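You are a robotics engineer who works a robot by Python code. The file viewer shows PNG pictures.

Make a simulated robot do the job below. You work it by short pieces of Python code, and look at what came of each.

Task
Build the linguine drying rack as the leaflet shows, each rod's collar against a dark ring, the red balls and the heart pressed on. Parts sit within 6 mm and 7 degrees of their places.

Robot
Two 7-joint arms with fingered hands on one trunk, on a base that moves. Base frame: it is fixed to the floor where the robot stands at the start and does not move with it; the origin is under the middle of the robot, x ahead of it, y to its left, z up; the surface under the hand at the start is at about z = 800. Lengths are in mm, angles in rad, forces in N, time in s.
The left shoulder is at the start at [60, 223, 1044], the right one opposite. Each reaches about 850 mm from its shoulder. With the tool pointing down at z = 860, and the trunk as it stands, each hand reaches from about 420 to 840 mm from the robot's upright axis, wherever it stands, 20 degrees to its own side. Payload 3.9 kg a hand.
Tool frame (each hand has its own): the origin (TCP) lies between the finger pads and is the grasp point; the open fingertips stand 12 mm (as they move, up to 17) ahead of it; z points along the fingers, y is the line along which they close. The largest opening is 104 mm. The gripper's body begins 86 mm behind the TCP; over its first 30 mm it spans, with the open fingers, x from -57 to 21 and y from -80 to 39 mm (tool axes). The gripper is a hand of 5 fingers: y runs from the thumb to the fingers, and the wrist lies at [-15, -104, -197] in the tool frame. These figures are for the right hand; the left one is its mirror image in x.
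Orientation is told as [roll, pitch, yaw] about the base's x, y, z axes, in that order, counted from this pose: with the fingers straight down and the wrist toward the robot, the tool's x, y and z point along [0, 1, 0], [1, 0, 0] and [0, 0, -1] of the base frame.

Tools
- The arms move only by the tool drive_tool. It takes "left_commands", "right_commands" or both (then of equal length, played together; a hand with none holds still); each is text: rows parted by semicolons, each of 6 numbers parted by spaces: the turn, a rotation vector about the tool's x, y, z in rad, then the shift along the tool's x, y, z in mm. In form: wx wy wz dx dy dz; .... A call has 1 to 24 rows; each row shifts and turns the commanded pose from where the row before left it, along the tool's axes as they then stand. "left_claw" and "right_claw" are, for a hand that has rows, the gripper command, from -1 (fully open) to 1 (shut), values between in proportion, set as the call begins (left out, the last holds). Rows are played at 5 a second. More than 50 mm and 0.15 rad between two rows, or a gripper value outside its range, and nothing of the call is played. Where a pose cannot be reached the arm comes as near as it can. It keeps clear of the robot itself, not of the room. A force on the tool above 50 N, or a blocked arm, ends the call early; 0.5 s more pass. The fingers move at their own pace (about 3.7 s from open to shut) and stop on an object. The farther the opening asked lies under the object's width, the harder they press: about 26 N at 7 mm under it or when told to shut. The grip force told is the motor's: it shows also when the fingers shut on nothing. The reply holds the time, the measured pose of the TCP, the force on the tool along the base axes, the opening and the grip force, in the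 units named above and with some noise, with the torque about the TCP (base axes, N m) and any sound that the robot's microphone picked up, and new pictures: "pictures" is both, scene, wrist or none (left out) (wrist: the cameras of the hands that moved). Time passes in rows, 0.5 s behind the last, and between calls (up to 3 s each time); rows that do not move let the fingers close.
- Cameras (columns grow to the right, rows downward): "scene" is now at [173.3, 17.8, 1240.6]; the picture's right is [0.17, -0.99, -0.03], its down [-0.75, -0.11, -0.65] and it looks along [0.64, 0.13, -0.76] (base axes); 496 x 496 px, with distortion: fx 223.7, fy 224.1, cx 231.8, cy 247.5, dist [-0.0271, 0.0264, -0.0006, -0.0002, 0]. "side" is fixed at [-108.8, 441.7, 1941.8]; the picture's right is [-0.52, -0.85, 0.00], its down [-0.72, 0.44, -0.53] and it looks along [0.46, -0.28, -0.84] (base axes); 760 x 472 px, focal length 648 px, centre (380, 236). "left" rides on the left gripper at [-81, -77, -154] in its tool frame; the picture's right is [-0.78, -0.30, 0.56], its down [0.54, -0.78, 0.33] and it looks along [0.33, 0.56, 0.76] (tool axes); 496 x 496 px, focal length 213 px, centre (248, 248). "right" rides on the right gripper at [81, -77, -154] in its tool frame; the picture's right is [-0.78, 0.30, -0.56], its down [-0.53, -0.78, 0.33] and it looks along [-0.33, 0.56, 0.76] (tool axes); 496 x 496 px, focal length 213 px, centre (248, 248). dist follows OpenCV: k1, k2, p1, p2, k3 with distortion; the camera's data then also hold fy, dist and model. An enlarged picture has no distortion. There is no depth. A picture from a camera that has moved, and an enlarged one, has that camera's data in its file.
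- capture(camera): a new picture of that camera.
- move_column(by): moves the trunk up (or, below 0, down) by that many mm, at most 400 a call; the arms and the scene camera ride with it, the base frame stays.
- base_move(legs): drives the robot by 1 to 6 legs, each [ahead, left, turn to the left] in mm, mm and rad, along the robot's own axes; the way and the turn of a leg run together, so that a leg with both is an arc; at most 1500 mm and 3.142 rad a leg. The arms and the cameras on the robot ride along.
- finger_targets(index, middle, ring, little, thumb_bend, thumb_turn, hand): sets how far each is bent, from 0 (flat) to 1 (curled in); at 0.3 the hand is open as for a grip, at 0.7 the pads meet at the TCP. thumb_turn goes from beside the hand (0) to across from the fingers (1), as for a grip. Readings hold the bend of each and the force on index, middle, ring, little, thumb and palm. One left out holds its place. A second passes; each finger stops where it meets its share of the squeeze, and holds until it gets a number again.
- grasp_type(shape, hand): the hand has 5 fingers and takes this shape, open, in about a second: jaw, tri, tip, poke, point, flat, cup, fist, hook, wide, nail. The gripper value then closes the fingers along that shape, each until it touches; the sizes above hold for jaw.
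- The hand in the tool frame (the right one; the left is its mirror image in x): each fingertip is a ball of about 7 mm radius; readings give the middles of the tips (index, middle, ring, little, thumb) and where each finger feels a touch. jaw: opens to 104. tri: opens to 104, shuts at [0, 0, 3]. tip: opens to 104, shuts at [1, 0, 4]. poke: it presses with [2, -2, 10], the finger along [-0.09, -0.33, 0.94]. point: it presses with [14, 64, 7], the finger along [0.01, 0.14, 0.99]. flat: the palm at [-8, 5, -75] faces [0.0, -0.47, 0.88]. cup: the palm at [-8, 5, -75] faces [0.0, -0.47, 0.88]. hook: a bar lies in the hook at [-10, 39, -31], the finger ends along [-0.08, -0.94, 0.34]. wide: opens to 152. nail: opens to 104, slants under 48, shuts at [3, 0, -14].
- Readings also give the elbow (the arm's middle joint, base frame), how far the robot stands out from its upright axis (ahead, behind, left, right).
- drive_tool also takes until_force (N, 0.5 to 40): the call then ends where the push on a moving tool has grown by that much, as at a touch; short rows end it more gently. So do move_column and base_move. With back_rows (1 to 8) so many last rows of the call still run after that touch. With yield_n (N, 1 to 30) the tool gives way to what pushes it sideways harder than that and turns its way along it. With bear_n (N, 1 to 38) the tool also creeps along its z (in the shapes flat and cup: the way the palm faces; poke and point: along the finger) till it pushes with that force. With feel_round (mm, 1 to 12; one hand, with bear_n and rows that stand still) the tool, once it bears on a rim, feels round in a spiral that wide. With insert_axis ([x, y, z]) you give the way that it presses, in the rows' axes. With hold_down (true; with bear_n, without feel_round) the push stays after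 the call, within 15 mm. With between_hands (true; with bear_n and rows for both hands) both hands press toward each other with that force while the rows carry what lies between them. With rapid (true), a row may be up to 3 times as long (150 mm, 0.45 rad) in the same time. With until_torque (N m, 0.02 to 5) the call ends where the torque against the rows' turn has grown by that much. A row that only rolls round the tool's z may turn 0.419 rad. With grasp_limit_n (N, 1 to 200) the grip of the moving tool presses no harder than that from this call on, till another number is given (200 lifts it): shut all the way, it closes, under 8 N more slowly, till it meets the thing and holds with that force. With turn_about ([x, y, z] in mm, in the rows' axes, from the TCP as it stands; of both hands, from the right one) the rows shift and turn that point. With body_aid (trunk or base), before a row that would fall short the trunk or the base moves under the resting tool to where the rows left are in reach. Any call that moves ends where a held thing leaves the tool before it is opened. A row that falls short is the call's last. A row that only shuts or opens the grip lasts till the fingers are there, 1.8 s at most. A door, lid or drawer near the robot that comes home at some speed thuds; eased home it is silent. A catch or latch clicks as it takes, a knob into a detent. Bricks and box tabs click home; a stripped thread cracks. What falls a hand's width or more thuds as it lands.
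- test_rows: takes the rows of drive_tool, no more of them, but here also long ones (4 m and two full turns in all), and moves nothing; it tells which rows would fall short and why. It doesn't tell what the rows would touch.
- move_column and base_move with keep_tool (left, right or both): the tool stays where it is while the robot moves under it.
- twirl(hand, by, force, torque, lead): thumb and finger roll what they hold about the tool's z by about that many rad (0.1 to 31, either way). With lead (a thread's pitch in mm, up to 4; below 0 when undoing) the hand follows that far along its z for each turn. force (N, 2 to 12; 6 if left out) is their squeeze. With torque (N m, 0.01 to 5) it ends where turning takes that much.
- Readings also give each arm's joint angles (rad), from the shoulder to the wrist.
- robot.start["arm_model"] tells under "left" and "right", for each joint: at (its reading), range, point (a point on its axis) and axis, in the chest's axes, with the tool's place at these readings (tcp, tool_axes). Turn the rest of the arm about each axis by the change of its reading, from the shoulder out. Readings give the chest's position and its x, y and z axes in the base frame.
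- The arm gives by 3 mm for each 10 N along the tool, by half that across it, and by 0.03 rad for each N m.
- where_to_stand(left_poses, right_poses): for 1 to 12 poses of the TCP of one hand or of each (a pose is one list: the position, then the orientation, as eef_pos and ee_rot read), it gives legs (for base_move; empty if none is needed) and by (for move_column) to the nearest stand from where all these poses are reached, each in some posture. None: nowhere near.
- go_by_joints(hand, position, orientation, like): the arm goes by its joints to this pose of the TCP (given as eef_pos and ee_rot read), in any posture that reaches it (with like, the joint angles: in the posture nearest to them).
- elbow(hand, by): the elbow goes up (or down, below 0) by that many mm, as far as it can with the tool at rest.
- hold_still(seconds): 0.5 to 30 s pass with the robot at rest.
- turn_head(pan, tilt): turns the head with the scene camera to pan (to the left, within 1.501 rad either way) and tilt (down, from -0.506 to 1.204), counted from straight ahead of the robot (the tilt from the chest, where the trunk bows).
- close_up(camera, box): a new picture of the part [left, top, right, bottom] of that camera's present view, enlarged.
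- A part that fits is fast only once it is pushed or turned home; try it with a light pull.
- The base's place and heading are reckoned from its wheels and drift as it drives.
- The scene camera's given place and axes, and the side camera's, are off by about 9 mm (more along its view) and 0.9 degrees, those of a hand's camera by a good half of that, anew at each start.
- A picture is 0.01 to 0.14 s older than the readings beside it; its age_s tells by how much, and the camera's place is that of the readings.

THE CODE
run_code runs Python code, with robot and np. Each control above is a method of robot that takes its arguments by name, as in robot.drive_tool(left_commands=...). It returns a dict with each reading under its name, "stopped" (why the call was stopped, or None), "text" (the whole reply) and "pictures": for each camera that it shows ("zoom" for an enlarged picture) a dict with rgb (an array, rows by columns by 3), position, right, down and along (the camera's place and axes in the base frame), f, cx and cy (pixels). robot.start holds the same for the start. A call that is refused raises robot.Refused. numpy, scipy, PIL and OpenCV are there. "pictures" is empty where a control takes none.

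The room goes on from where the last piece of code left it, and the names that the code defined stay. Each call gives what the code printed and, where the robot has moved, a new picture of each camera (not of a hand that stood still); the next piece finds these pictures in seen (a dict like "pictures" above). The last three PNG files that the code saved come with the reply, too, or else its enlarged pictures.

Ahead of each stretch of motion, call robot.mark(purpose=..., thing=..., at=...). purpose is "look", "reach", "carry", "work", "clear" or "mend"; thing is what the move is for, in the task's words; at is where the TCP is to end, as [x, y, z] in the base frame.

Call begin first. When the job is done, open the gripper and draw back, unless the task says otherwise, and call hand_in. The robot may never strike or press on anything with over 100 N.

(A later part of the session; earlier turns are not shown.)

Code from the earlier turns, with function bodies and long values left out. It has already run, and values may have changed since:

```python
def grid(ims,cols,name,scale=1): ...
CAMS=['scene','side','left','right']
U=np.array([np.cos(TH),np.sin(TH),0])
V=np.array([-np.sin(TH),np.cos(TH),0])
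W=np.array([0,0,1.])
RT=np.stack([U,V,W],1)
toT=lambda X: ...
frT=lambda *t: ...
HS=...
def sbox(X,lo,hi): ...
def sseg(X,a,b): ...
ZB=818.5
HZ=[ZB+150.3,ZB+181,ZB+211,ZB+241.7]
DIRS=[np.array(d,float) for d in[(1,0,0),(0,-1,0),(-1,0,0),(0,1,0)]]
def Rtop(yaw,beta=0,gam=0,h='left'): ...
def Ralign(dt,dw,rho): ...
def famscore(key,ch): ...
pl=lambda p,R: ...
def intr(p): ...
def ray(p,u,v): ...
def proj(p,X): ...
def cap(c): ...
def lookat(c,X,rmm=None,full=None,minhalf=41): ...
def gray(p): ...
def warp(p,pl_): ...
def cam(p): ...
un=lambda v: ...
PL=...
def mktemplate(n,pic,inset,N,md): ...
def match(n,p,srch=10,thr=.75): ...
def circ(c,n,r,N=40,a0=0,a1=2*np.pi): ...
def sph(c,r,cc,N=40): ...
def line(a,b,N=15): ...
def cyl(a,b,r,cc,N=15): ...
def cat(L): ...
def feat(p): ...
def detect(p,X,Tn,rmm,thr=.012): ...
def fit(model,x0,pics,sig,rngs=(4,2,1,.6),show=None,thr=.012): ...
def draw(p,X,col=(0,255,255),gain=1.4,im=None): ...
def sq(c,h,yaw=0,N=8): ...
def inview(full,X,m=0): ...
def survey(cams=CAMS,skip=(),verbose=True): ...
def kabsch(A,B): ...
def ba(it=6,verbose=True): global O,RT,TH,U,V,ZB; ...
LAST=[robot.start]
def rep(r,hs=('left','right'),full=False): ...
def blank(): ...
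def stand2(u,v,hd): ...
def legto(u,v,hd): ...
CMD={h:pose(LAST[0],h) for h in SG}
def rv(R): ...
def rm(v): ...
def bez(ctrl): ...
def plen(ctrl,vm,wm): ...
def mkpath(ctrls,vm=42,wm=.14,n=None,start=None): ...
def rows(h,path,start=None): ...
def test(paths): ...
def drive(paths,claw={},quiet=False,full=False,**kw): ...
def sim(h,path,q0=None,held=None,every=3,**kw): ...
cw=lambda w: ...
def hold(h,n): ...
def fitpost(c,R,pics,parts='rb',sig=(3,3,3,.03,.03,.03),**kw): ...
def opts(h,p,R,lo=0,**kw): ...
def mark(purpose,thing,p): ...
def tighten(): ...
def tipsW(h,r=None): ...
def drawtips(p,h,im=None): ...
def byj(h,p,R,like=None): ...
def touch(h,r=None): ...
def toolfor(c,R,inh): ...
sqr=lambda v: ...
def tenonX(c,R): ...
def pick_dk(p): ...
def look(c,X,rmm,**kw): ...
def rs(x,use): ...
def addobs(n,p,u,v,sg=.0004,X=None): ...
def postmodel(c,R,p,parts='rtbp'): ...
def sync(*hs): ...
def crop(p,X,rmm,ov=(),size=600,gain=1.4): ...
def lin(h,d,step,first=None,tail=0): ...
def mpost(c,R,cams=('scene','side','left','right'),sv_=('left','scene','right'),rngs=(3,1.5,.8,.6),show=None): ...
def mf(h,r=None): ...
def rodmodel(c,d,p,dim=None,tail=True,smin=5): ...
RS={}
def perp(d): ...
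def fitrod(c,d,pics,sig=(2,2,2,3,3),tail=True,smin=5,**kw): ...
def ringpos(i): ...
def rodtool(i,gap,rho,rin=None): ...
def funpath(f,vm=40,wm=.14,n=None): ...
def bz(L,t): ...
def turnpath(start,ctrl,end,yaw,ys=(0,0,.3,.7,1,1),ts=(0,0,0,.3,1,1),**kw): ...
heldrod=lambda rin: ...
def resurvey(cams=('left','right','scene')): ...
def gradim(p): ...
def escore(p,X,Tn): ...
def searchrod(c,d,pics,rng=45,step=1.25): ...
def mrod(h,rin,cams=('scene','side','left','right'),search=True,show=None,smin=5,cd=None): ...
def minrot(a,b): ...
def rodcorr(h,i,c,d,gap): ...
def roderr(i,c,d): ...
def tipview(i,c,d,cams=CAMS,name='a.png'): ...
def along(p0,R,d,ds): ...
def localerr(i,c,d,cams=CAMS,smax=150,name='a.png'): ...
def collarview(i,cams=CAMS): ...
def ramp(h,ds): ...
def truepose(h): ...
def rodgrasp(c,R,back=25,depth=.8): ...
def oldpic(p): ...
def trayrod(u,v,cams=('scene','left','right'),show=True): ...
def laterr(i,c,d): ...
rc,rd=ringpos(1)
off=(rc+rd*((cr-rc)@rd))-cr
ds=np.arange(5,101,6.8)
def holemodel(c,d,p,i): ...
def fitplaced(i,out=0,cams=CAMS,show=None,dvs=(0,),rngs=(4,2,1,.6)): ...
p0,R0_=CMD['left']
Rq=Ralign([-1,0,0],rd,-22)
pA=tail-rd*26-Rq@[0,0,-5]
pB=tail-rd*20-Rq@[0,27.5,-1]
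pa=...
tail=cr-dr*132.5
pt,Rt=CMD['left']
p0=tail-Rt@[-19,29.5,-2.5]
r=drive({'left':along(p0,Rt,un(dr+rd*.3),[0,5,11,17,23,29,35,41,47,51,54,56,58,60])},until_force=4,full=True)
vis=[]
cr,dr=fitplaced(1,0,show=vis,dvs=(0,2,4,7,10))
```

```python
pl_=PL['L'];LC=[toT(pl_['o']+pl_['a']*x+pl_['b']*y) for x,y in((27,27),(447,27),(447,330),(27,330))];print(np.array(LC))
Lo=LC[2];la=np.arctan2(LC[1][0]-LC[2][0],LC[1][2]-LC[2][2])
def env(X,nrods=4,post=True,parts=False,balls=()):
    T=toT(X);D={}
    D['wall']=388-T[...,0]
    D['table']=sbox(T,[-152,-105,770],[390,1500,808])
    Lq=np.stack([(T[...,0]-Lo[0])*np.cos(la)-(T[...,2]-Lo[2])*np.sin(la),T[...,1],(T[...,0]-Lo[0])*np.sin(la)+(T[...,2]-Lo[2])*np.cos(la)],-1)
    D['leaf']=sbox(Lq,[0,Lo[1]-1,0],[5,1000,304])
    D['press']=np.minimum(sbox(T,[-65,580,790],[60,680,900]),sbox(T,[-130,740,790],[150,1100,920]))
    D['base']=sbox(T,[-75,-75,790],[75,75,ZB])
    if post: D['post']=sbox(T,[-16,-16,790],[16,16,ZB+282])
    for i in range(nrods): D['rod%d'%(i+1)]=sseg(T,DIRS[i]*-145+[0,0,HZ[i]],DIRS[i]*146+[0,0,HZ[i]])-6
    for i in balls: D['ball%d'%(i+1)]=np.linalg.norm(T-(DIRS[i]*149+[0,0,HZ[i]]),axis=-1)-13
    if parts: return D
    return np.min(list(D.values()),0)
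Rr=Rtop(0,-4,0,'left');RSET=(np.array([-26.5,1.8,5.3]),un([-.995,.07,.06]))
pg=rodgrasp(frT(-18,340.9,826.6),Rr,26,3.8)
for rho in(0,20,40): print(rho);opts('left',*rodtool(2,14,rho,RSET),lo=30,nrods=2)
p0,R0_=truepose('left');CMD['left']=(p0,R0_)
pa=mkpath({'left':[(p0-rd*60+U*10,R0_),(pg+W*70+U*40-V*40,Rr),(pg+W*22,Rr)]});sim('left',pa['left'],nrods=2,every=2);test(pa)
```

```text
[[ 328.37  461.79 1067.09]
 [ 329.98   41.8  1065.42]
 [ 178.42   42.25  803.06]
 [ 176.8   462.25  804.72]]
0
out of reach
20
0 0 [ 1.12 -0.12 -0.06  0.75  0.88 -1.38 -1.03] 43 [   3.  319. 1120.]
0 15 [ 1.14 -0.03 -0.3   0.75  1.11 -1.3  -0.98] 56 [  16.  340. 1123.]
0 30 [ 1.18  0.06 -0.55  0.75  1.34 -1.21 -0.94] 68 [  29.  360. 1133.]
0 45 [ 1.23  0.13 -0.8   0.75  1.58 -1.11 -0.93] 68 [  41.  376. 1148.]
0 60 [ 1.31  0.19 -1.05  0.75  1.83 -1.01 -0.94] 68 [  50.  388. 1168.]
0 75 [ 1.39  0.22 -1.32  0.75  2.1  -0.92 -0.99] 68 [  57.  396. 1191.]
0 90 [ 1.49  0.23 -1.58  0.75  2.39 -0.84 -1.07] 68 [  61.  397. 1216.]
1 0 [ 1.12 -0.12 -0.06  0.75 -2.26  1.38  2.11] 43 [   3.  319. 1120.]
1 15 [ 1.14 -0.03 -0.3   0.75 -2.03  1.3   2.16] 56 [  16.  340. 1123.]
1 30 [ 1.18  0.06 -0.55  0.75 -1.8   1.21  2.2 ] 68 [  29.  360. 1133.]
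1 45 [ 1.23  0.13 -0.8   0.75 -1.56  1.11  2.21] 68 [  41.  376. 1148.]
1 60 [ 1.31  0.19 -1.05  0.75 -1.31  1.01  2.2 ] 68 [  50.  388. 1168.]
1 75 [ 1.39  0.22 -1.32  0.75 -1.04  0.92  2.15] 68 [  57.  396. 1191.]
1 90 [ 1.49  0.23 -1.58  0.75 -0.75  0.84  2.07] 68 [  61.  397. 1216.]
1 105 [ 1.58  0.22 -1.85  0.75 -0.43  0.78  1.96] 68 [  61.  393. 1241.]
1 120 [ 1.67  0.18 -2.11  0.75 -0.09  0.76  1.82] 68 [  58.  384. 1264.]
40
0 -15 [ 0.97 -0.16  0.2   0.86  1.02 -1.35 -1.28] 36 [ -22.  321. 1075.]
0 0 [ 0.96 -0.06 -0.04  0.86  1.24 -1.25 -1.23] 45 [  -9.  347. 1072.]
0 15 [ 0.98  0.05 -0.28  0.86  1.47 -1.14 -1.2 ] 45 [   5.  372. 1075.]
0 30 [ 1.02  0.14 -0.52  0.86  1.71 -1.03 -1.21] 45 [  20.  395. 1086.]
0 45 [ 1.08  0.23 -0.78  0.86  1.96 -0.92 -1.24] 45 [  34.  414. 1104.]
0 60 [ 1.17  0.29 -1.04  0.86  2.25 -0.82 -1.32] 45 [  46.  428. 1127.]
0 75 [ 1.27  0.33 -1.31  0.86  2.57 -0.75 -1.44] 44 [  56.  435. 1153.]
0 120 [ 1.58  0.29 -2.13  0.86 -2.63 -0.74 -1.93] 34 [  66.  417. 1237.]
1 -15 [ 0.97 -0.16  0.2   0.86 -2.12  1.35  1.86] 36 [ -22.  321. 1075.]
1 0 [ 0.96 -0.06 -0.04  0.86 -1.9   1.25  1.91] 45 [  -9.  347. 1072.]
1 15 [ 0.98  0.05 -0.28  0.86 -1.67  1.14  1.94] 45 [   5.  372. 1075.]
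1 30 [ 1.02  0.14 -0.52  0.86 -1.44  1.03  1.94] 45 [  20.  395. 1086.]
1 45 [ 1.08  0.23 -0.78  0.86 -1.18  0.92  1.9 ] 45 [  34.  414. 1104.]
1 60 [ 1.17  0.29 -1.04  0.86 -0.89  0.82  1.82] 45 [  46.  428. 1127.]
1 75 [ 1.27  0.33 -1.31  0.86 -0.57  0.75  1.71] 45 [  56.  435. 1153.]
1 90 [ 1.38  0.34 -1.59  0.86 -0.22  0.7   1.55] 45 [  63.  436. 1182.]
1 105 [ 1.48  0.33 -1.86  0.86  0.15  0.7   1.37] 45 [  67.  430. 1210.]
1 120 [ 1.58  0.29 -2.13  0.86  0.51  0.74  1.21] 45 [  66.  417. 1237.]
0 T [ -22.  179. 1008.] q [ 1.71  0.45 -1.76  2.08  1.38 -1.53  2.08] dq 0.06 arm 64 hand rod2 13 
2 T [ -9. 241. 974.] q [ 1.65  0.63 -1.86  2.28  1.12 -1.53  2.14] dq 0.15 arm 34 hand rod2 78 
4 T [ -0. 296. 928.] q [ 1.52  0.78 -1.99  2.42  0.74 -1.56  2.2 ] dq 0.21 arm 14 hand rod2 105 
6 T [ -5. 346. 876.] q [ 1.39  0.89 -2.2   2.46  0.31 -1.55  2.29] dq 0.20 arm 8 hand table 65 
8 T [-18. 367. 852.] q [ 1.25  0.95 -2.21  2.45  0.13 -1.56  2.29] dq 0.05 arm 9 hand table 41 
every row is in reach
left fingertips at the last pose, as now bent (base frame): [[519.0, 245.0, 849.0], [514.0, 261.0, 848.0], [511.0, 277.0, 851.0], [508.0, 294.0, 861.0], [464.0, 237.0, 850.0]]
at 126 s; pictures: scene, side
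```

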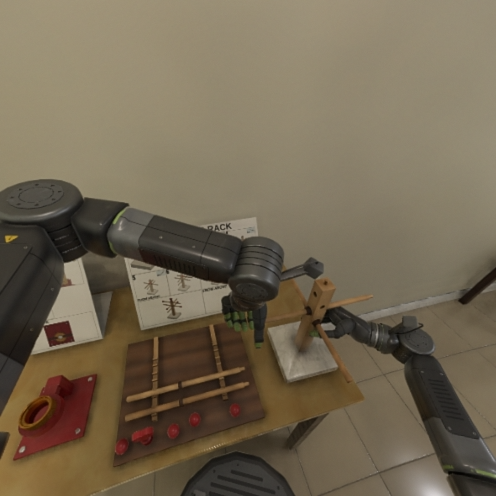

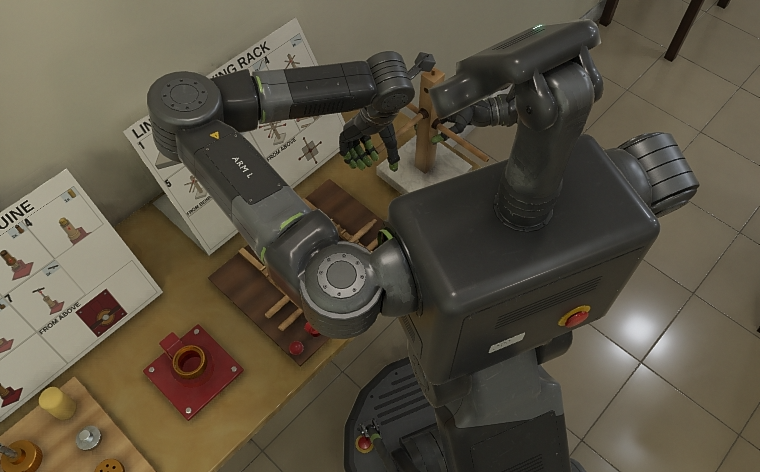

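```python
mark('reach','third rod',pg)
r=drive(pa,{'left':cw(22)},full=True)
resurvey();cr,dr=trayrod(-18,341)
pg=rodgrasp(cr,Rr,26,3.8)+U*.3;CMD['left']=truepose('left');print(toT(CMD['left'][0]))
r=drive({'left':[(pg+W*z_,Rr) for z_ in(15,8,3,0)]},quiet=True);rep(r,['left'])
resurvey();tp=truepose('left');print('rod in tool',(cr+V*26-tp[0])@tp[1],tp[1].T@dr);blank()
```

```text
left err T [ 1.57 -1.94  0.51] deg [-0.53 -0.05 -0.52]
t 128.0 stopped: None []
left T [-16.43 365.23 852.9 ] rot [-0.08 -0.    0.25] F [ 0.81  0.3  -0.1 ] M [0.   0.   0.01] w 22.3 g 0.0 
   q [1.225, 0.962, -2.183, 2.457, 0.12, -1.555, 2.262] ff [0.0, 0.0, 0.0, 0.0, 0.0, 0.0]
   tips [[-6.3, 18.6, 5.5], [10.8, 17.8, 3.6], [26.9, 18.5, -0.6], [43.0, 20.5, -12.1], [-0.1, -19.6, 3.5]] []
tray rod [-19.88 340.44 826.6 ] [   0.65 -160.      0.  ] (350, 0.17)
[-16.62 365.22 853.12]
t 129.4 stopped: None []
left T [-19.81 366.44 829.4 ] rot [-0.07 -0.01  0.27] F [ 0.19 -0.46  0.  ] M [ 0.03 -0.02  0.02] w 22.3 g 0.1 
   q [1.115, 0.944, -2.135, 2.4, 0.072, -1.566, 2.258] ff [0.0, 0.0, 0.0, 0.0, 0.0, 0.1]
rod in tool [-0.74 -0.2   2.47] [-1.   -0.    0.06]
at 129 s; pictures: scene, left, side, a.png, z.png
```

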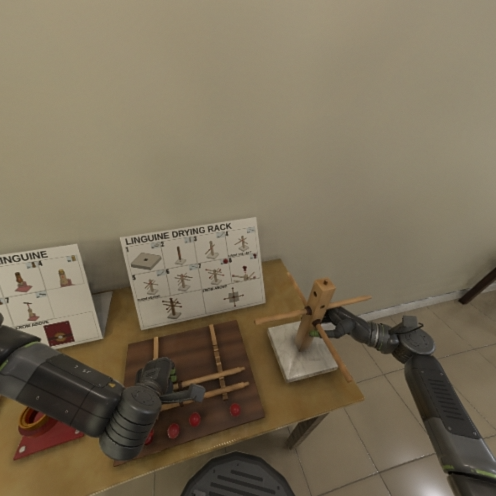

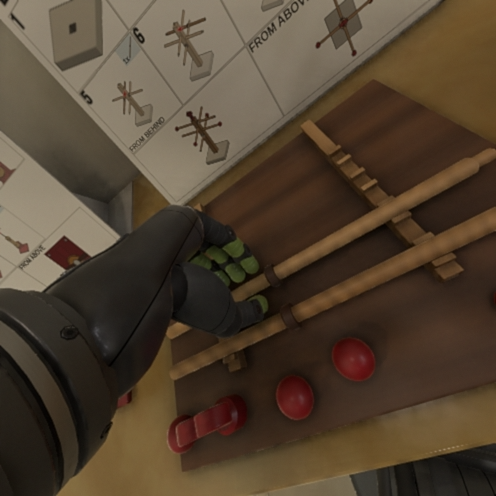

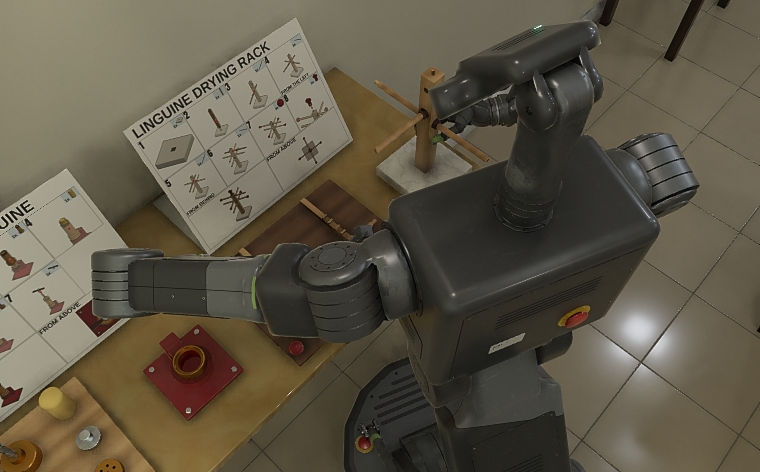

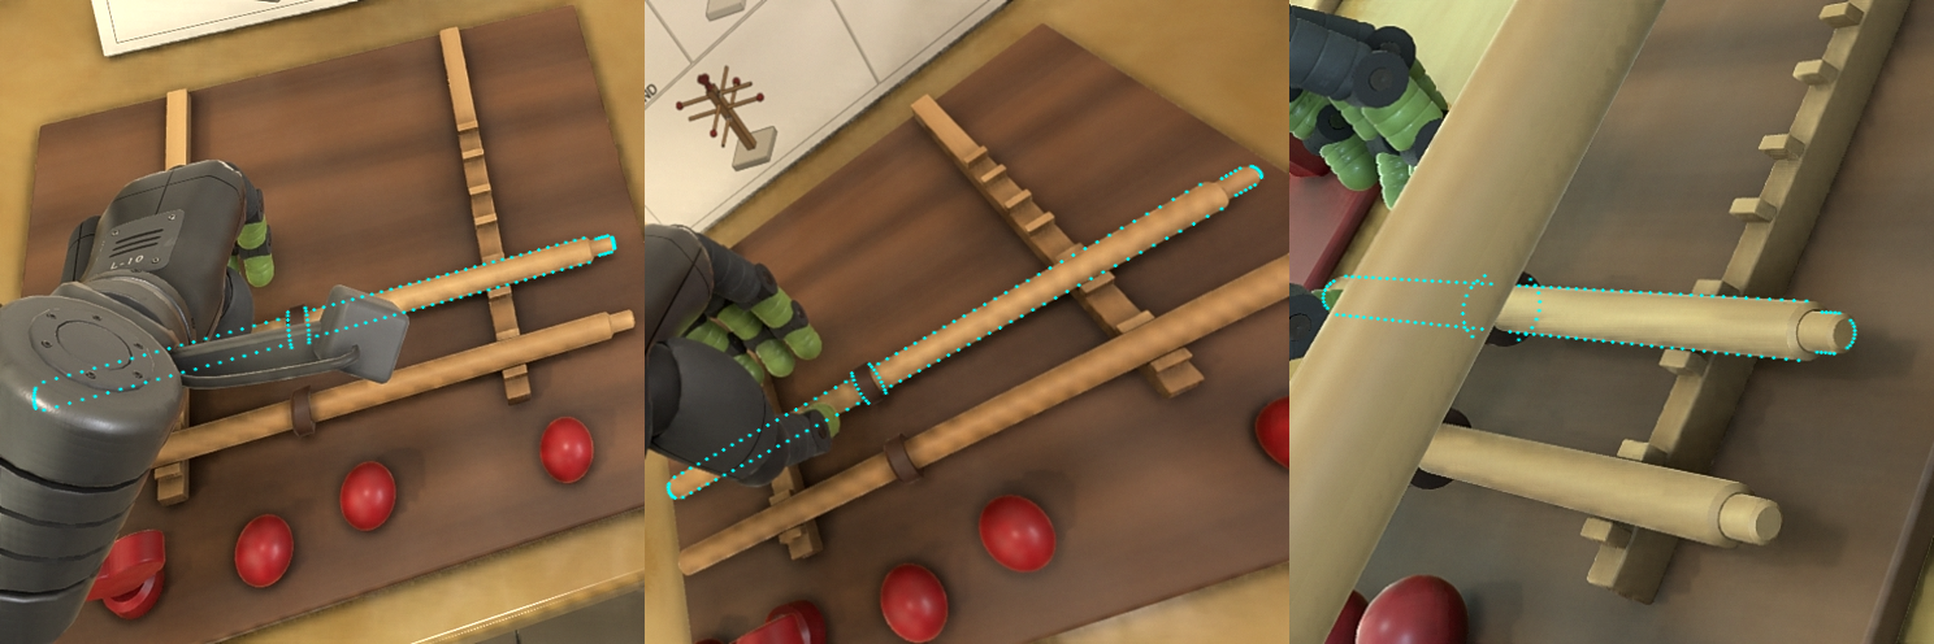

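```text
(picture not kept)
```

```python
r=drive({'left':ramp('left',[W*1.3])},quiet=True)
resurvey();tp=truepose('left');zz=((cr+V*26-tp[0])@tp[1]);print('rod in tool',zz,toT(r['left_eef_pos']))
if abs(zz[2]-3.8)<.6:
    r=drive({'left':hold('left',3)},{'left':1},full=True,grasp_limit_n=12)
    resurvey();tp=truepose('left');print('rod in tool',(cr+V*26-tp[0])@tp[1],tp[1].T@dr)
blank()
```

```text
rod in tool [-0.08 -1.24  6.41] [-18.86 366.4  832.6 ]
at 130 s; pictures: scene, side, z.png
```

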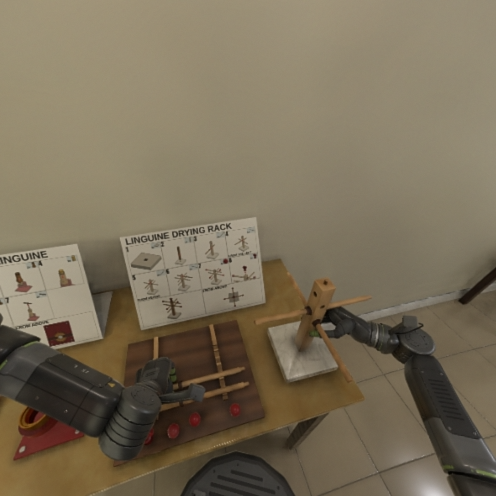

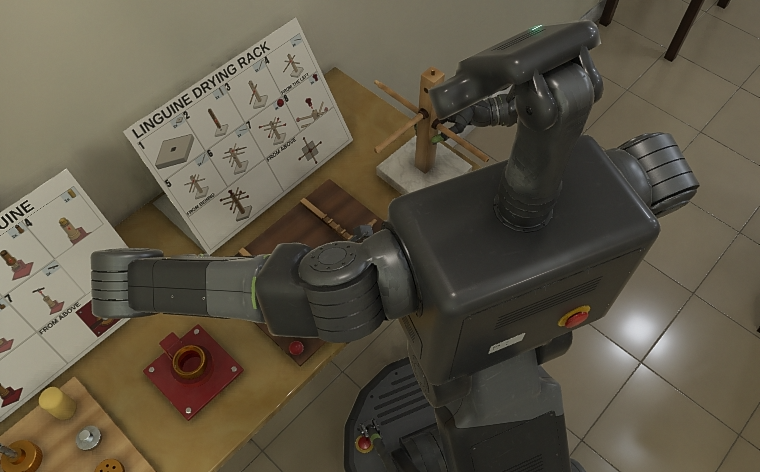

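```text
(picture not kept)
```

```python
def settle(h,p,R,ok,hist=None,tries=4):
    """small corrections till ok(true pose); hist: earlier residuals (true - commanded)"""
    hist=list(hist or [])
    for k in range(tries+1):
        resurvey((h,));tp=truepose(h);tp=((tp[0]+np.array(LAST[0][h+'_eef_pos'])+BIAS[h])/2,tp[1]);hist.append(tp[0]-CMD[h][0]);print('  off (tool axes)',(tp[0]-p)@R)
        if ok((tp[0]-p)@R): return True
        if k==tries: return False
        drive({h:[(p-np.sum(hist,0)/(len(hist)+1),R)]},quiet=True)
BIAS={'left':np.zeros(3),'right':np.zeros(3)}
okrod=lambda e:abs(e[2])<.6 and abs(e[1])<1.8 and abs(e[0])<2.5
if settle('left',pg,Rr,okrod,hist=[RT@[-.2,.7,-1.3]]):
    r=drive({'left':hold('left',3)},{'left':1},full=True,grasp_limit_n=12)
    resurvey();tp=truepose('left');print('rod in tool',(cr+V*26-tp[0])@tp[1],tp[1].T@dr)
blank()
```

```text
off (tool axes) [-0.22  0.79 -2.39]
  off (tool axes) [-0.21  0.03  0.01]
left err T [ 0.05  0.65 -0.36] deg [ 0.33 -0.34  0.23]
t 132.1 stopped: None []
left T [-19.76 367.13 830.1 ] rot [-0.06 -0.01  0.27] F [ 0.03  0.51 -0.3 ] M [ 0.02  0.01 -0.04] w 5.3 g 11.9 
   q [1.115, 0.942, -2.133, 2.4, 0.073, -1.566, 2.255] ff [5.5, 4.4, 2.4, 0.0, 11.7, 0.0]
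   tips [[-6.1, 9.2, 4.0], [10.8, 9.5, 4.1], [27.6, 9.4, 1.2], [42.9, 5.0, -11.4], [0.4, -11.9, 2.9]] [('left_touch', [[-5.9, 5.5, 3.9], [10.9, 4.1, 4.3], [27.4, 3.6, 1.2], None, [-0.4, -6.4, 2.3]])]
rod in tool [ 0.54 -0.25  4.2 ] [-1.    0.    0.06]
at 132 s; pictures: scene, left, side, z.png
```

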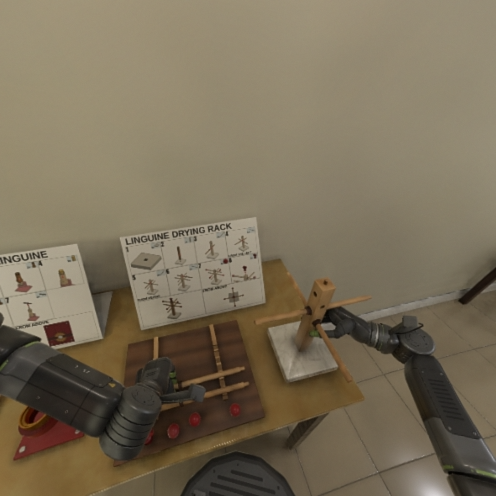

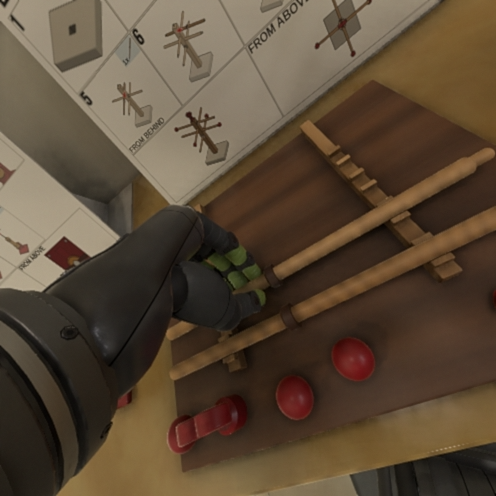

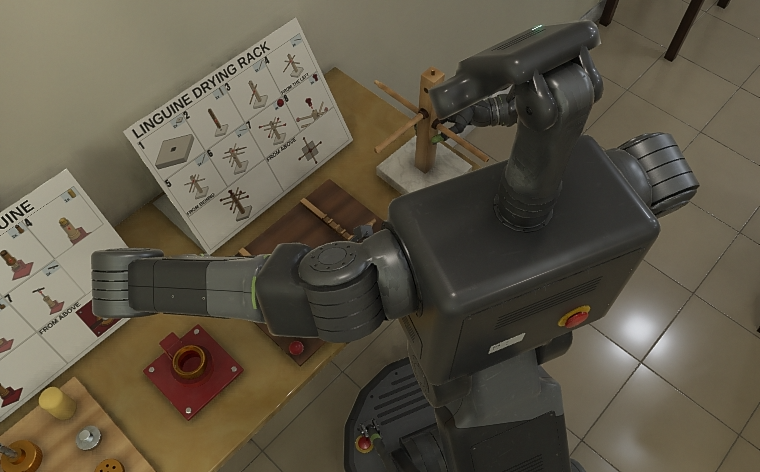

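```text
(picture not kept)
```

```python
RIN=((cr-tp[0])@tp[1],tp[1].T@dr)
mark('carry','third rod',rodtool(2,-166,28,RIN)[0])
r=drive({'left':ramp('left',[W*3,W*8,W*14+U,W*20+U*3])},full=True)
resurvey();vis=[];cr,dr,rin=mrod('left',RIN,show=vis);grid([sqr(v) for v in vis],4,'a.png')
def inhand(h,c,d):
    tp=truepose(h);a,b=(c-tp[0])@tp[1],tp[1].T@d;print('in hand: at x=0',a-b*a[0]/b[0],'dir',b*100,'collar',a);return a,b
RIN=inhand('left',cr,dr)
p0,R0_=CMD['left'];tg=rodtool(2,14,28,RIN)
pa={'left':turnpath(CMD['left'],[frT(50,370,950),frT(170,300,1090),frT(170,90,1100),frT(195,-10,1085)],tg,-90,ys=(0,0,.1,.3,.65,1),ts=(0,0,.5,1,1,1),vm=36,wm=.11)}
sim('left',pa['left']+[rodtool(2,g,28,RIN) for g in(-50,-100,-166)],held=heldrod(RIN),nrods=2,every=1);test({'left':pa['left']+[rodtool(2,-170,28,RIN)]})
```

```text
left err T [-0.44 -0.03 -1.36] deg [ 0.16 -0.29  0.34]
t 133.4 stopped: None []
left T [-17.32 366.44 849.1 ] rot [-0.07 -0.01  0.27] F [0.03 0.1  0.2 ] M [0.01 0.02 0.03] w 5.7 g 12.2 
   q [1.147, 0.97, -2.105, 2.45, 0.115, -1.587, 2.224] ff [6.9, 3.6, 1.2, 0.0, 11.7, 0.0]
   tips [[-5.3, 10.0, 4.7], [10.8, 9.5, 4.1], [27.0, 8.3, -0.5], [42.9, 5.0, -11.4], [-0.2, -13.0, 2.7]] [('left_touch', [[-6.0, 5.6, 5.1], [9.6, 3.6, 4.5], [26.4, 2.3, 1.2], None, [-1.4, -6.5, 2.8]])]
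rod collar [-14.49 340.68 845.25] dir*160 [  17.79 -158.96   -3.91] (318, 0.12)
in hand: at x=0 [ 0.   -0.1   3.44] dir [-99.02  10.59   9.09] collar [-24.79   2.56   5.72]
0 T [ -7. 366. 865.] q [ 1.17  1.03 -2.04  2.46  0.16 -1.55  2.15] dq 0.07 arm 8 hand table 54 held table 43
1 T [ 13. 363. 893.] q [ 1.26  1.06 -2.01  2.48  0.26 -1.53  2.09] dq 0.10 arm 5 hand table 81 held table 71
2 T [ 33. 355. 920.] q [ 1.37  1.07 -1.99  2.49  0.35 -1.51  2.03] dq 0.11 arm 4 hand table 108 held rod2 96
3 T [ 53. 343. 945.] q [ 1.48  1.07 -1.98  2.47  0.43 -1.49  1.97] dq 0.10 arm 6 hand table 133 held rod2 80
4 T [ 72. 327. 970.] q [ 1.56  1.04 -1.96  2.45  0.5  -1.46  1.92] dq 0.09 arm 10 hand rod2 144 held rod2 73
5 T [ 89. 308. 992.] q [ 1.63  1.01 -1.94  2.41  0.54 -1.43  1.86] dq 0.06 arm 16 hand leaf 143 held rod2 72
6 T [ 106.  285. 1012.] q [ 1.67  0.96 -1.92  2.36  0.57 -1.4   1.81] dq 0.06 arm 23 hand leaf 139 held rod2 75
7 T [ 121.  259. 1030.] q [ 1.7   0.92 -1.89  2.31  0.58 -1.35  1.75] dq 0.06 arm 31 hand leaf 134 held rod1 76
8 T [ 135.  231. 1045.] q [ 1.71  0.87 -1.87  2.24  0.58 -1.29  1.69] dq 0.06 arm 41 hand leaf 130 held rod1 67
9 T [ 147.  202. 1057.] q [ 1.72  0.82 -1.85  2.17  0.56 -1.21  1.62] dq 0.08 arm 51 hand leaf 125 held post 65
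10 T [ 157.  170. 1067.] q [ 1.71  0.77 -1.83  2.09  0.55 -1.11  1.56] dq 0.10 arm 63 hand leaf 120 held post 59
11 T [ 166.  140. 1074.] q [ 1.7   0.73 -1.82  2.01  0.54 -0.99  1.49] dq 0.12 arm 76 hand leaf 115 held post 52
12 T [ 174.  112. 1077.] q [ 1.69  0.69 -1.81  1.92  0.54 -0.86  1.42] dq 0.13 arm 89 hand leaf 110 held post 50
13 T [ 181.   88. 1079.] q [ 1.68  0.65 -1.8   1.83  0.57 -0.72  1.33] dq 0.14 arm 102 hand leaf 104 held post 50
14 T [ 186.   66. 1078.] q [ 1.66  0.61 -1.8   1.73  0.62 -0.58  1.21] dq 0.14 arm 115 hand leaf 98 held post 50
15 T [ 192.   47. 1076.] q [ 1.71  0.56 -1.89  1.63  0.69 -0.4   1.15] dq 0.19 arm 101 hand leaf 91 held leaf 42
16 T [ 197.   31. 1072.] q [ 1.81  0.48 -2.08  1.52  0.71 -0.17  1.21] dq 0.23 arm 73 hand leaf 85 held leaf 30
17 T [ 202.   19. 1068.] q [ 1.87  0.38 -2.24  1.39  0.96  0.07  1.03] dq 0.25 arm 48 hand leaf 80 held leaf 19
18 T [ 207.   10. 1062.] q [ 1.9   0.28 -2.4   1.26  0.9   0.3   1.16] dq 0.23 arm 25 hand leaf 78 held leaf 9
19 T [ 212.    4. 1056.] q [ 1.84  0.24 -2.39  1.11  0.68  0.46  1.34] dq 0.23 arm 26 hand leaf 77 held leaf 10
20 T [ 216.    2. 1049.] q [ 1.77  0.2  -2.38  0.93  0.55  0.64  1.41] dq 0.18 arm 27 hand leaf 75 held post 8
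21 T [ 220.    2. 1043.] q [ 1.72  0.17 -2.38  0.8   0.5   0.77  1.44] dq 0.13 arm 28 hand leaf 67 held post 10
22 T [ 221.    3. 1041.] q [ 1.69  0.15 -2.38  0.73  0.47  0.84  1.45] dq 0.07 arm 29 hand leaf 63 held post 11
23 T [ 157.    2. 1041.] q [ 1.8   0.27 -2.31  1.16  0.51  0.56  1.33] dq 0.43 arm 38 hand rod1 49 held post -21
24 T [ 107.    2. 1041.] q [ 1.82  0.33 -2.24  1.4   0.51  0.37  1.27] dq 0.24 arm 49 hand rod1 47 held post -21
25 T [  41.    1. 1041.] q [ 1.82  0.37 -2.17  1.65  0.72  0.15  1.03] dq 0.25 arm 60 hand post 2 held post -18
every row is in reach
left fingertips at the last pose, as now bent (base frame): [[634.0, -105.0, 1040.0], [651.0, -102.0, 1039.0], [667.0, -97.0, 1042.0], [682.0, -86.0, 1051.0], [636.0, -85.0, 1031.0]]
at 133 s; pictures: scene, left, side, a.png
```

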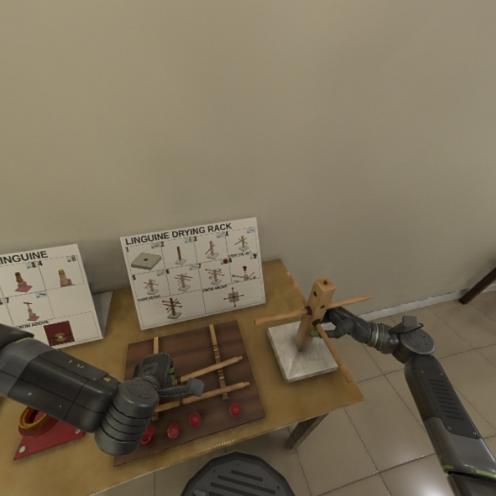

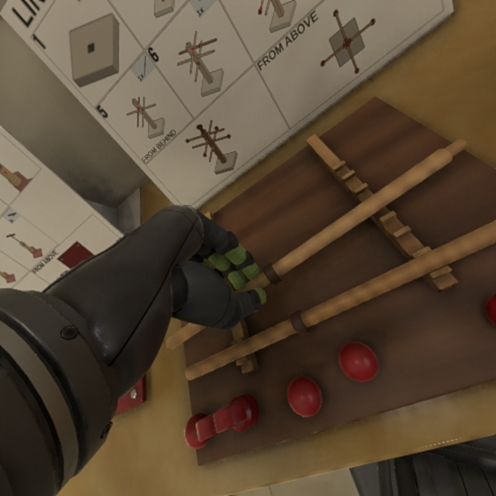

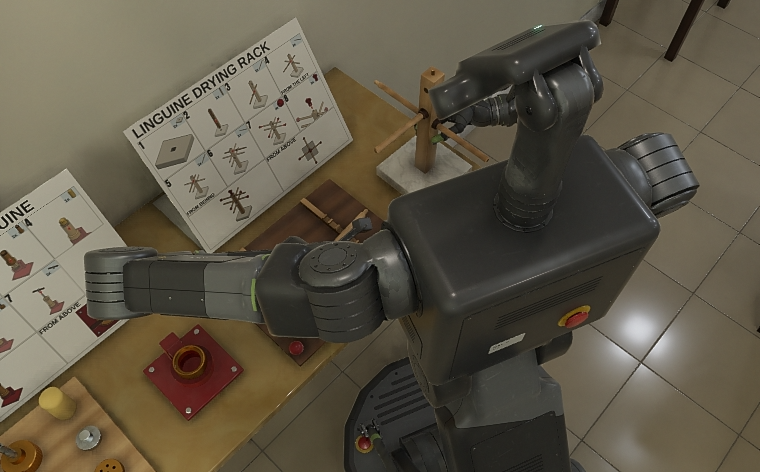

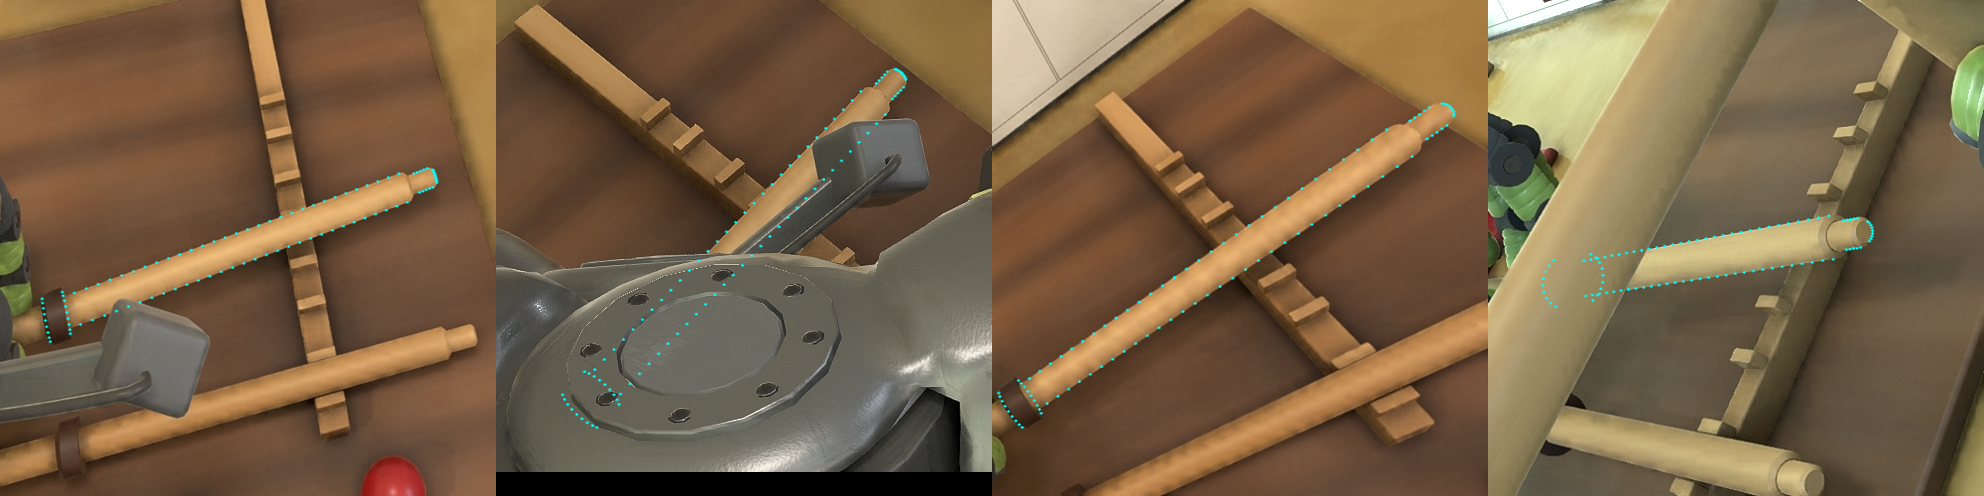

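```python
import inspect
print(HS)
ps=[cap(k) for k in ('scene','side','left','right')]
```

```text
[[   0.  -20.   -8.   11.]
 [   0.  -30.  -35.   13.]
 [   0.  -35.  -60.   15.]
 [   0.  -30.  -90.   23.]
 [   6.   24.   -8.   10.]
 [ -12.   24.   -8.   10.]
 [ -29.   25.  -10.   10.]
 [ -44.   26.  -24.   10.]
 [  10.   42.  -32.   12.]
 [ -15.   42.  -32.   12.]
 [ -44.   40.  -42.   12.]
 [   8.   30.  -65.   16.]
 [ -17.   30.  -65.   16.]
 [ -43.   26.  -70.   16.]
 [   0.    0.  -92.   23.]
 [ -35.    0.  -92.   23.]
 [ -15.  -30. -112.   28.]
 [ -15.  -60. -140.   28.]
 [ -15. -104. -197.   45.]
 [  84.  -82. -161.   22.]
 [  45.  -78. -156.    9.]]
at 133 s; pictures: none, as the robot has not moved
```

```python
grid(ps,2,'a.png')
print(RIN, CMD['left'])
for rho in (0,15,28,45,60):
    p,R=rodtool(2,14,rho,RIN);print(rho,toT(p),(R.T@RT).round(2).tolist())
sim('left',pa,held=heldrod(RIN),nrods=2,every=2)
```

```text
(array([-24.79,   2.56,   5.72]), array([-0.99,  0.11,  0.09])) (array([490.62, 245.94, 850.46]), array([[-0.26,  0.97,  0.02],
       [ 0.96,  0.26, -0.07],
       [-0.07,  0.  , -1.  ]]))
0 [ 221.29    1.18 1041.23] [[0.99, -0.1, -0.09], [-0.1, -1.0, 0.01], [-0.09, -0.0, -1.0]]
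15 [ 221.28    2.07 1041.14] [[0.99, -0.12, -0.06], [-0.1, -0.96, 0.27], [-0.09, -0.26, -0.96]]
28 [ 221.27    2.8  1040.87] [[0.99, -0.13, -0.03], [-0.1, -0.87, 0.48], [-0.09, -0.47, -0.88]]
45 [ 221.27    3.63 1040.29] [[0.99, -0.13, 0.01], [-0.1, -0.7, 0.71], [-0.08, -0.7, -0.7]]
60 [ 221.26    4.2  1039.59] [[0.99, -0.12, 0.05], [-0.1, -0.49, 0.87], [-0.08, -0.86, -0.5]]
Traceback (most recent call last):
  File "code86", line 5, in <module>
    sim('left',pa,held=heldrod(RIN),nrods=2,every=2)
    ~~~^^^^^^^^^^^^^^^^^^^^^^^^^^^^^^^^^^^^^^^^^^^^^
  File "code20", line 55, in sim
    for i,(p,R) in enumerate(path):
          ^^^^^
ValueError: too many values to unpack (expected 2)
at 133 s; pictures: a.png
```

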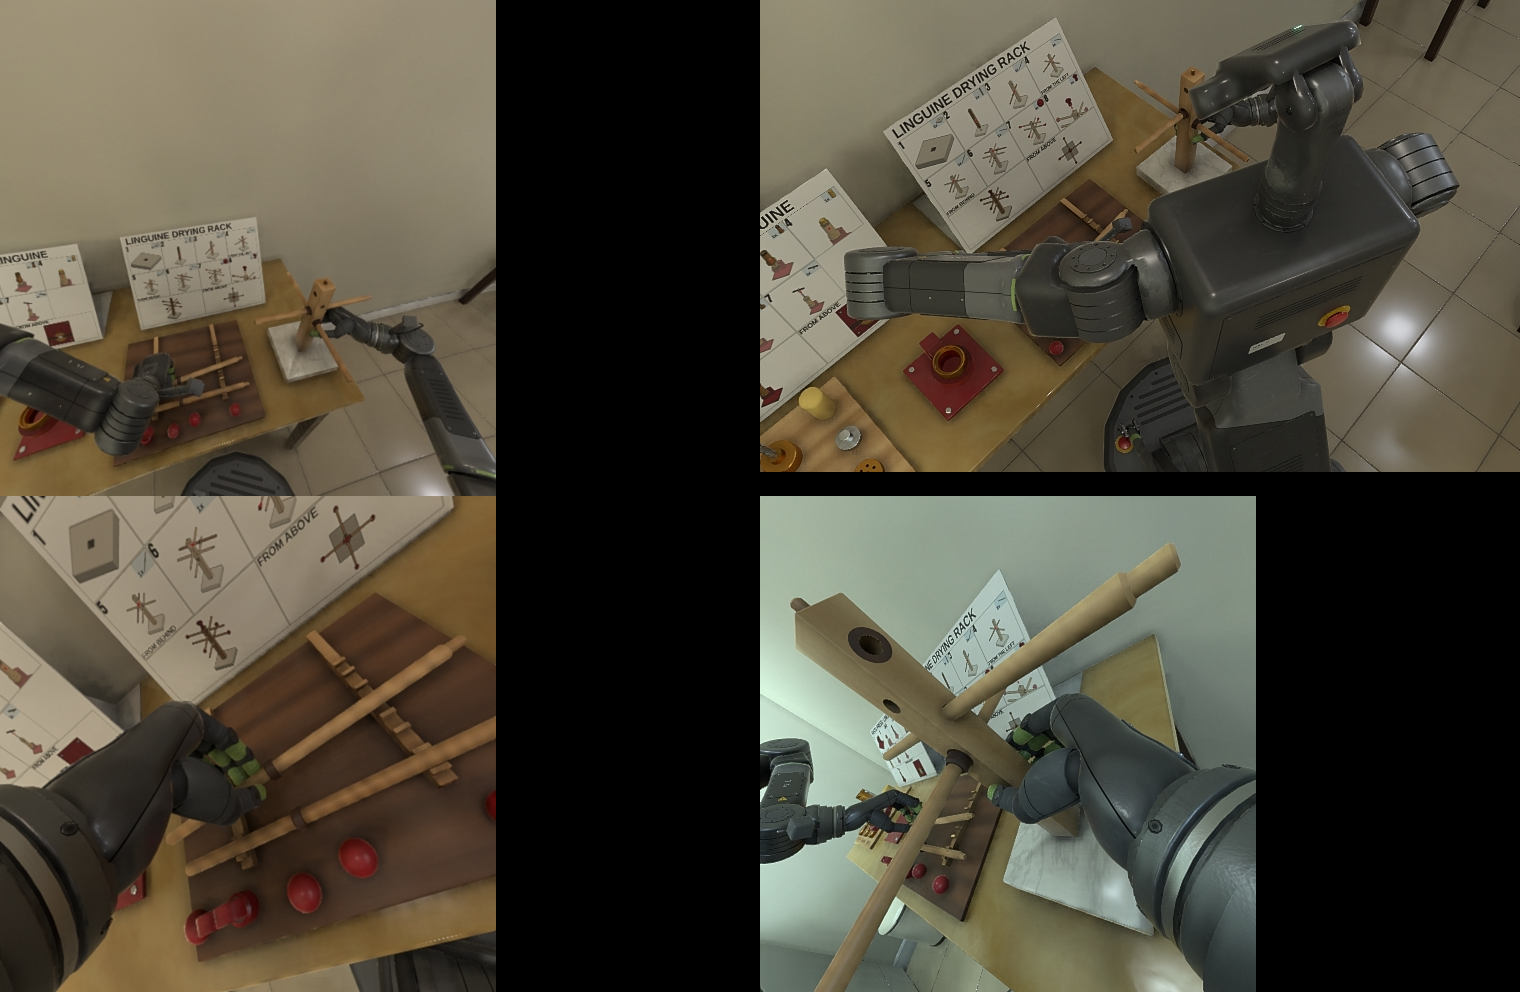

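```python
pth=turnpath(CMD['left'],[frT(60,375,950),frT(190,310,1100),frT(190,60,1120),frT(225,-40,1110),frT(228,-8,1070)],rodtool(2,14,28,RIN),-90,ys=(0,0,.1,.25,.5,.9,1),ts=(0,0,.5,1,1,1),vm=36,wm=.11)
print(len(pth));sim('left',pth,held=heldrod(RIN),nrods=2,every=1);test({'left':pth})
```

```text
24
0 T [ -6. 367. 864.] q [ 1.16  1.03 -2.04  2.46  0.16 -1.54  2.15] dq 0.08 arm 8 hand table 53 held table 43
1 T [ 16. 365. 892.] q [ 1.26  1.08 -1.99  2.48  0.27 -1.51  2.07] dq 0.11 arm 6 hand table 81 held table 71
2 T [ 38. 357. 919.] q [ 1.37  1.09 -1.98  2.47  0.38 -1.48  2.01] dq 0.12 arm 6 hand table 108 held table 98
3 T [ 59. 346. 945.] q [ 1.49  1.08 -1.97  2.45  0.47 -1.45  1.95] dq 0.11 arm 9 hand table 133 held rod2 87
4 T [ 79. 330. 970.] q [ 1.58  1.05 -1.95  2.42  0.56 -1.43  1.89] dq 0.09 arm 15 hand leaf 139 held rod2 82
5 T [ 98. 311. 992.] q [ 1.65  1.01 -1.93  2.37  0.62 -1.4   1.84] dq 0.07 arm 22 hand leaf 135 held rod2 85
6 T [ 115.  288. 1013.] q [ 1.69  0.96 -1.91  2.31  0.66 -1.38  1.78] dq 0.06 arm 30 hand leaf 131 held rod2 91
7 T [ 131.  262. 1032.] q [ 1.72  0.91 -1.88  2.25  0.69 -1.34  1.73] dq 0.06 arm 40 hand leaf 126 held rod1 77
8 T [ 145.  234. 1048.] q [ 1.74  0.85 -1.85  2.18  0.71 -1.3   1.67] dq 0.07 arm 51 hand leaf 121 held rod1 69
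9 T [ 158.  204. 1062.] q [ 1.74  0.79 -1.83  2.1   0.71 -1.25  1.61] dq 0.08 arm 62 hand leaf 117 held rod1 70
10 T [ 170.  173. 1073.] q [ 1.74  0.73 -1.81  2.02  0.71 -1.18  1.54] dq 0.08 arm 74 hand leaf 112 held rod1 79
11 T [ 181.  141. 1083.] q [ 1.74  0.67 -1.79  1.93  0.7  -1.09  1.47] dq 0.09 arm 88 hand leaf 107 held post 88
12 T [ 191.  108. 1089.] q [ 1.73  0.62 -1.78  1.83  0.7  -0.97  1.39] dq 0.11 arm 102 hand leaf 101 held leaf 79
13 T [ 199.   79. 1093.] q [ 1.71  0.57 -1.78  1.74  0.71 -0.84  1.3 ] dq 0.13 arm 116 hand leaf 96 held leaf 66
14 T [ 205.   55. 1094.] q [ 1.7   0.53 -1.77  1.65  0.74 -0.71  1.2 ] dq 0.14 arm 119 hand leaf 90 held leaf 53
15 T [ 211.   35. 1092.] q [ 1.68  0.5  -1.77  1.55  0.82 -0.57  1.05] dq 0.14 arm 119 hand leaf 84 held leaf 41
16 T [ 215.   20. 1090.] q [ 1.72  0.46 -1.87  1.46  0.96 -0.39  0.92] dq 0.18 arm 105 hand leaf 79 held leaf 29
17 T [ 218.    8. 1085.] q [ 1.85  0.37 -2.14  1.36  1.25 -0.11  0.76] dq 0.30 arm 65 hand leaf 77 held leaf 19
18 T [ 221.    0. 1079.] q [ 1.93  0.25 -2.38  1.25  0.92  0.17  1.23] dq 0.47 arm 27 hand leaf 77 held leaf 9
19 T [ 222.   -4. 1073.] q [ 1.88  0.23 -2.38  1.14  0.69  0.33  1.4 ] dq 0.22 arm 27 hand leaf 77 held leaf 8
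20 T [ 223.   -5. 1064.] q [ 1.82  0.21 -2.38  1.01  0.59  0.49  1.44] dq 0.17 arm 27 hand leaf 77 held leaf 18
21 T [ 223.   -3. 1054.] q [ 1.76  0.18 -2.38  0.87  0.52  0.67  1.46] dq 0.17 arm 28 hand leaf 74 held post 16
22 T [ 222.    1. 1046.] q [ 1.71  0.16 -2.38  0.77  0.49  0.78  1.46] dq 0.12 arm 28 hand leaf 66 held post 12
23 T [ 221.    3. 1041.] q [ 1.69  0.15 -2.38  0.73  0.47  0.84  1.45] dq 0.05 arm 29 hand leaf 63 held post 11
every row is in reach
left fingertips at the last pose, as now bent (base frame): [[812.0, -55.0, 1041.0], [828.0, -52.0, 1040.0], [844.0, -47.0, 1042.0], [859.0, -37.0, 1051.0], [813.0, -35.0, 1031.0]]
at 133 s; pictures: scene, side
```

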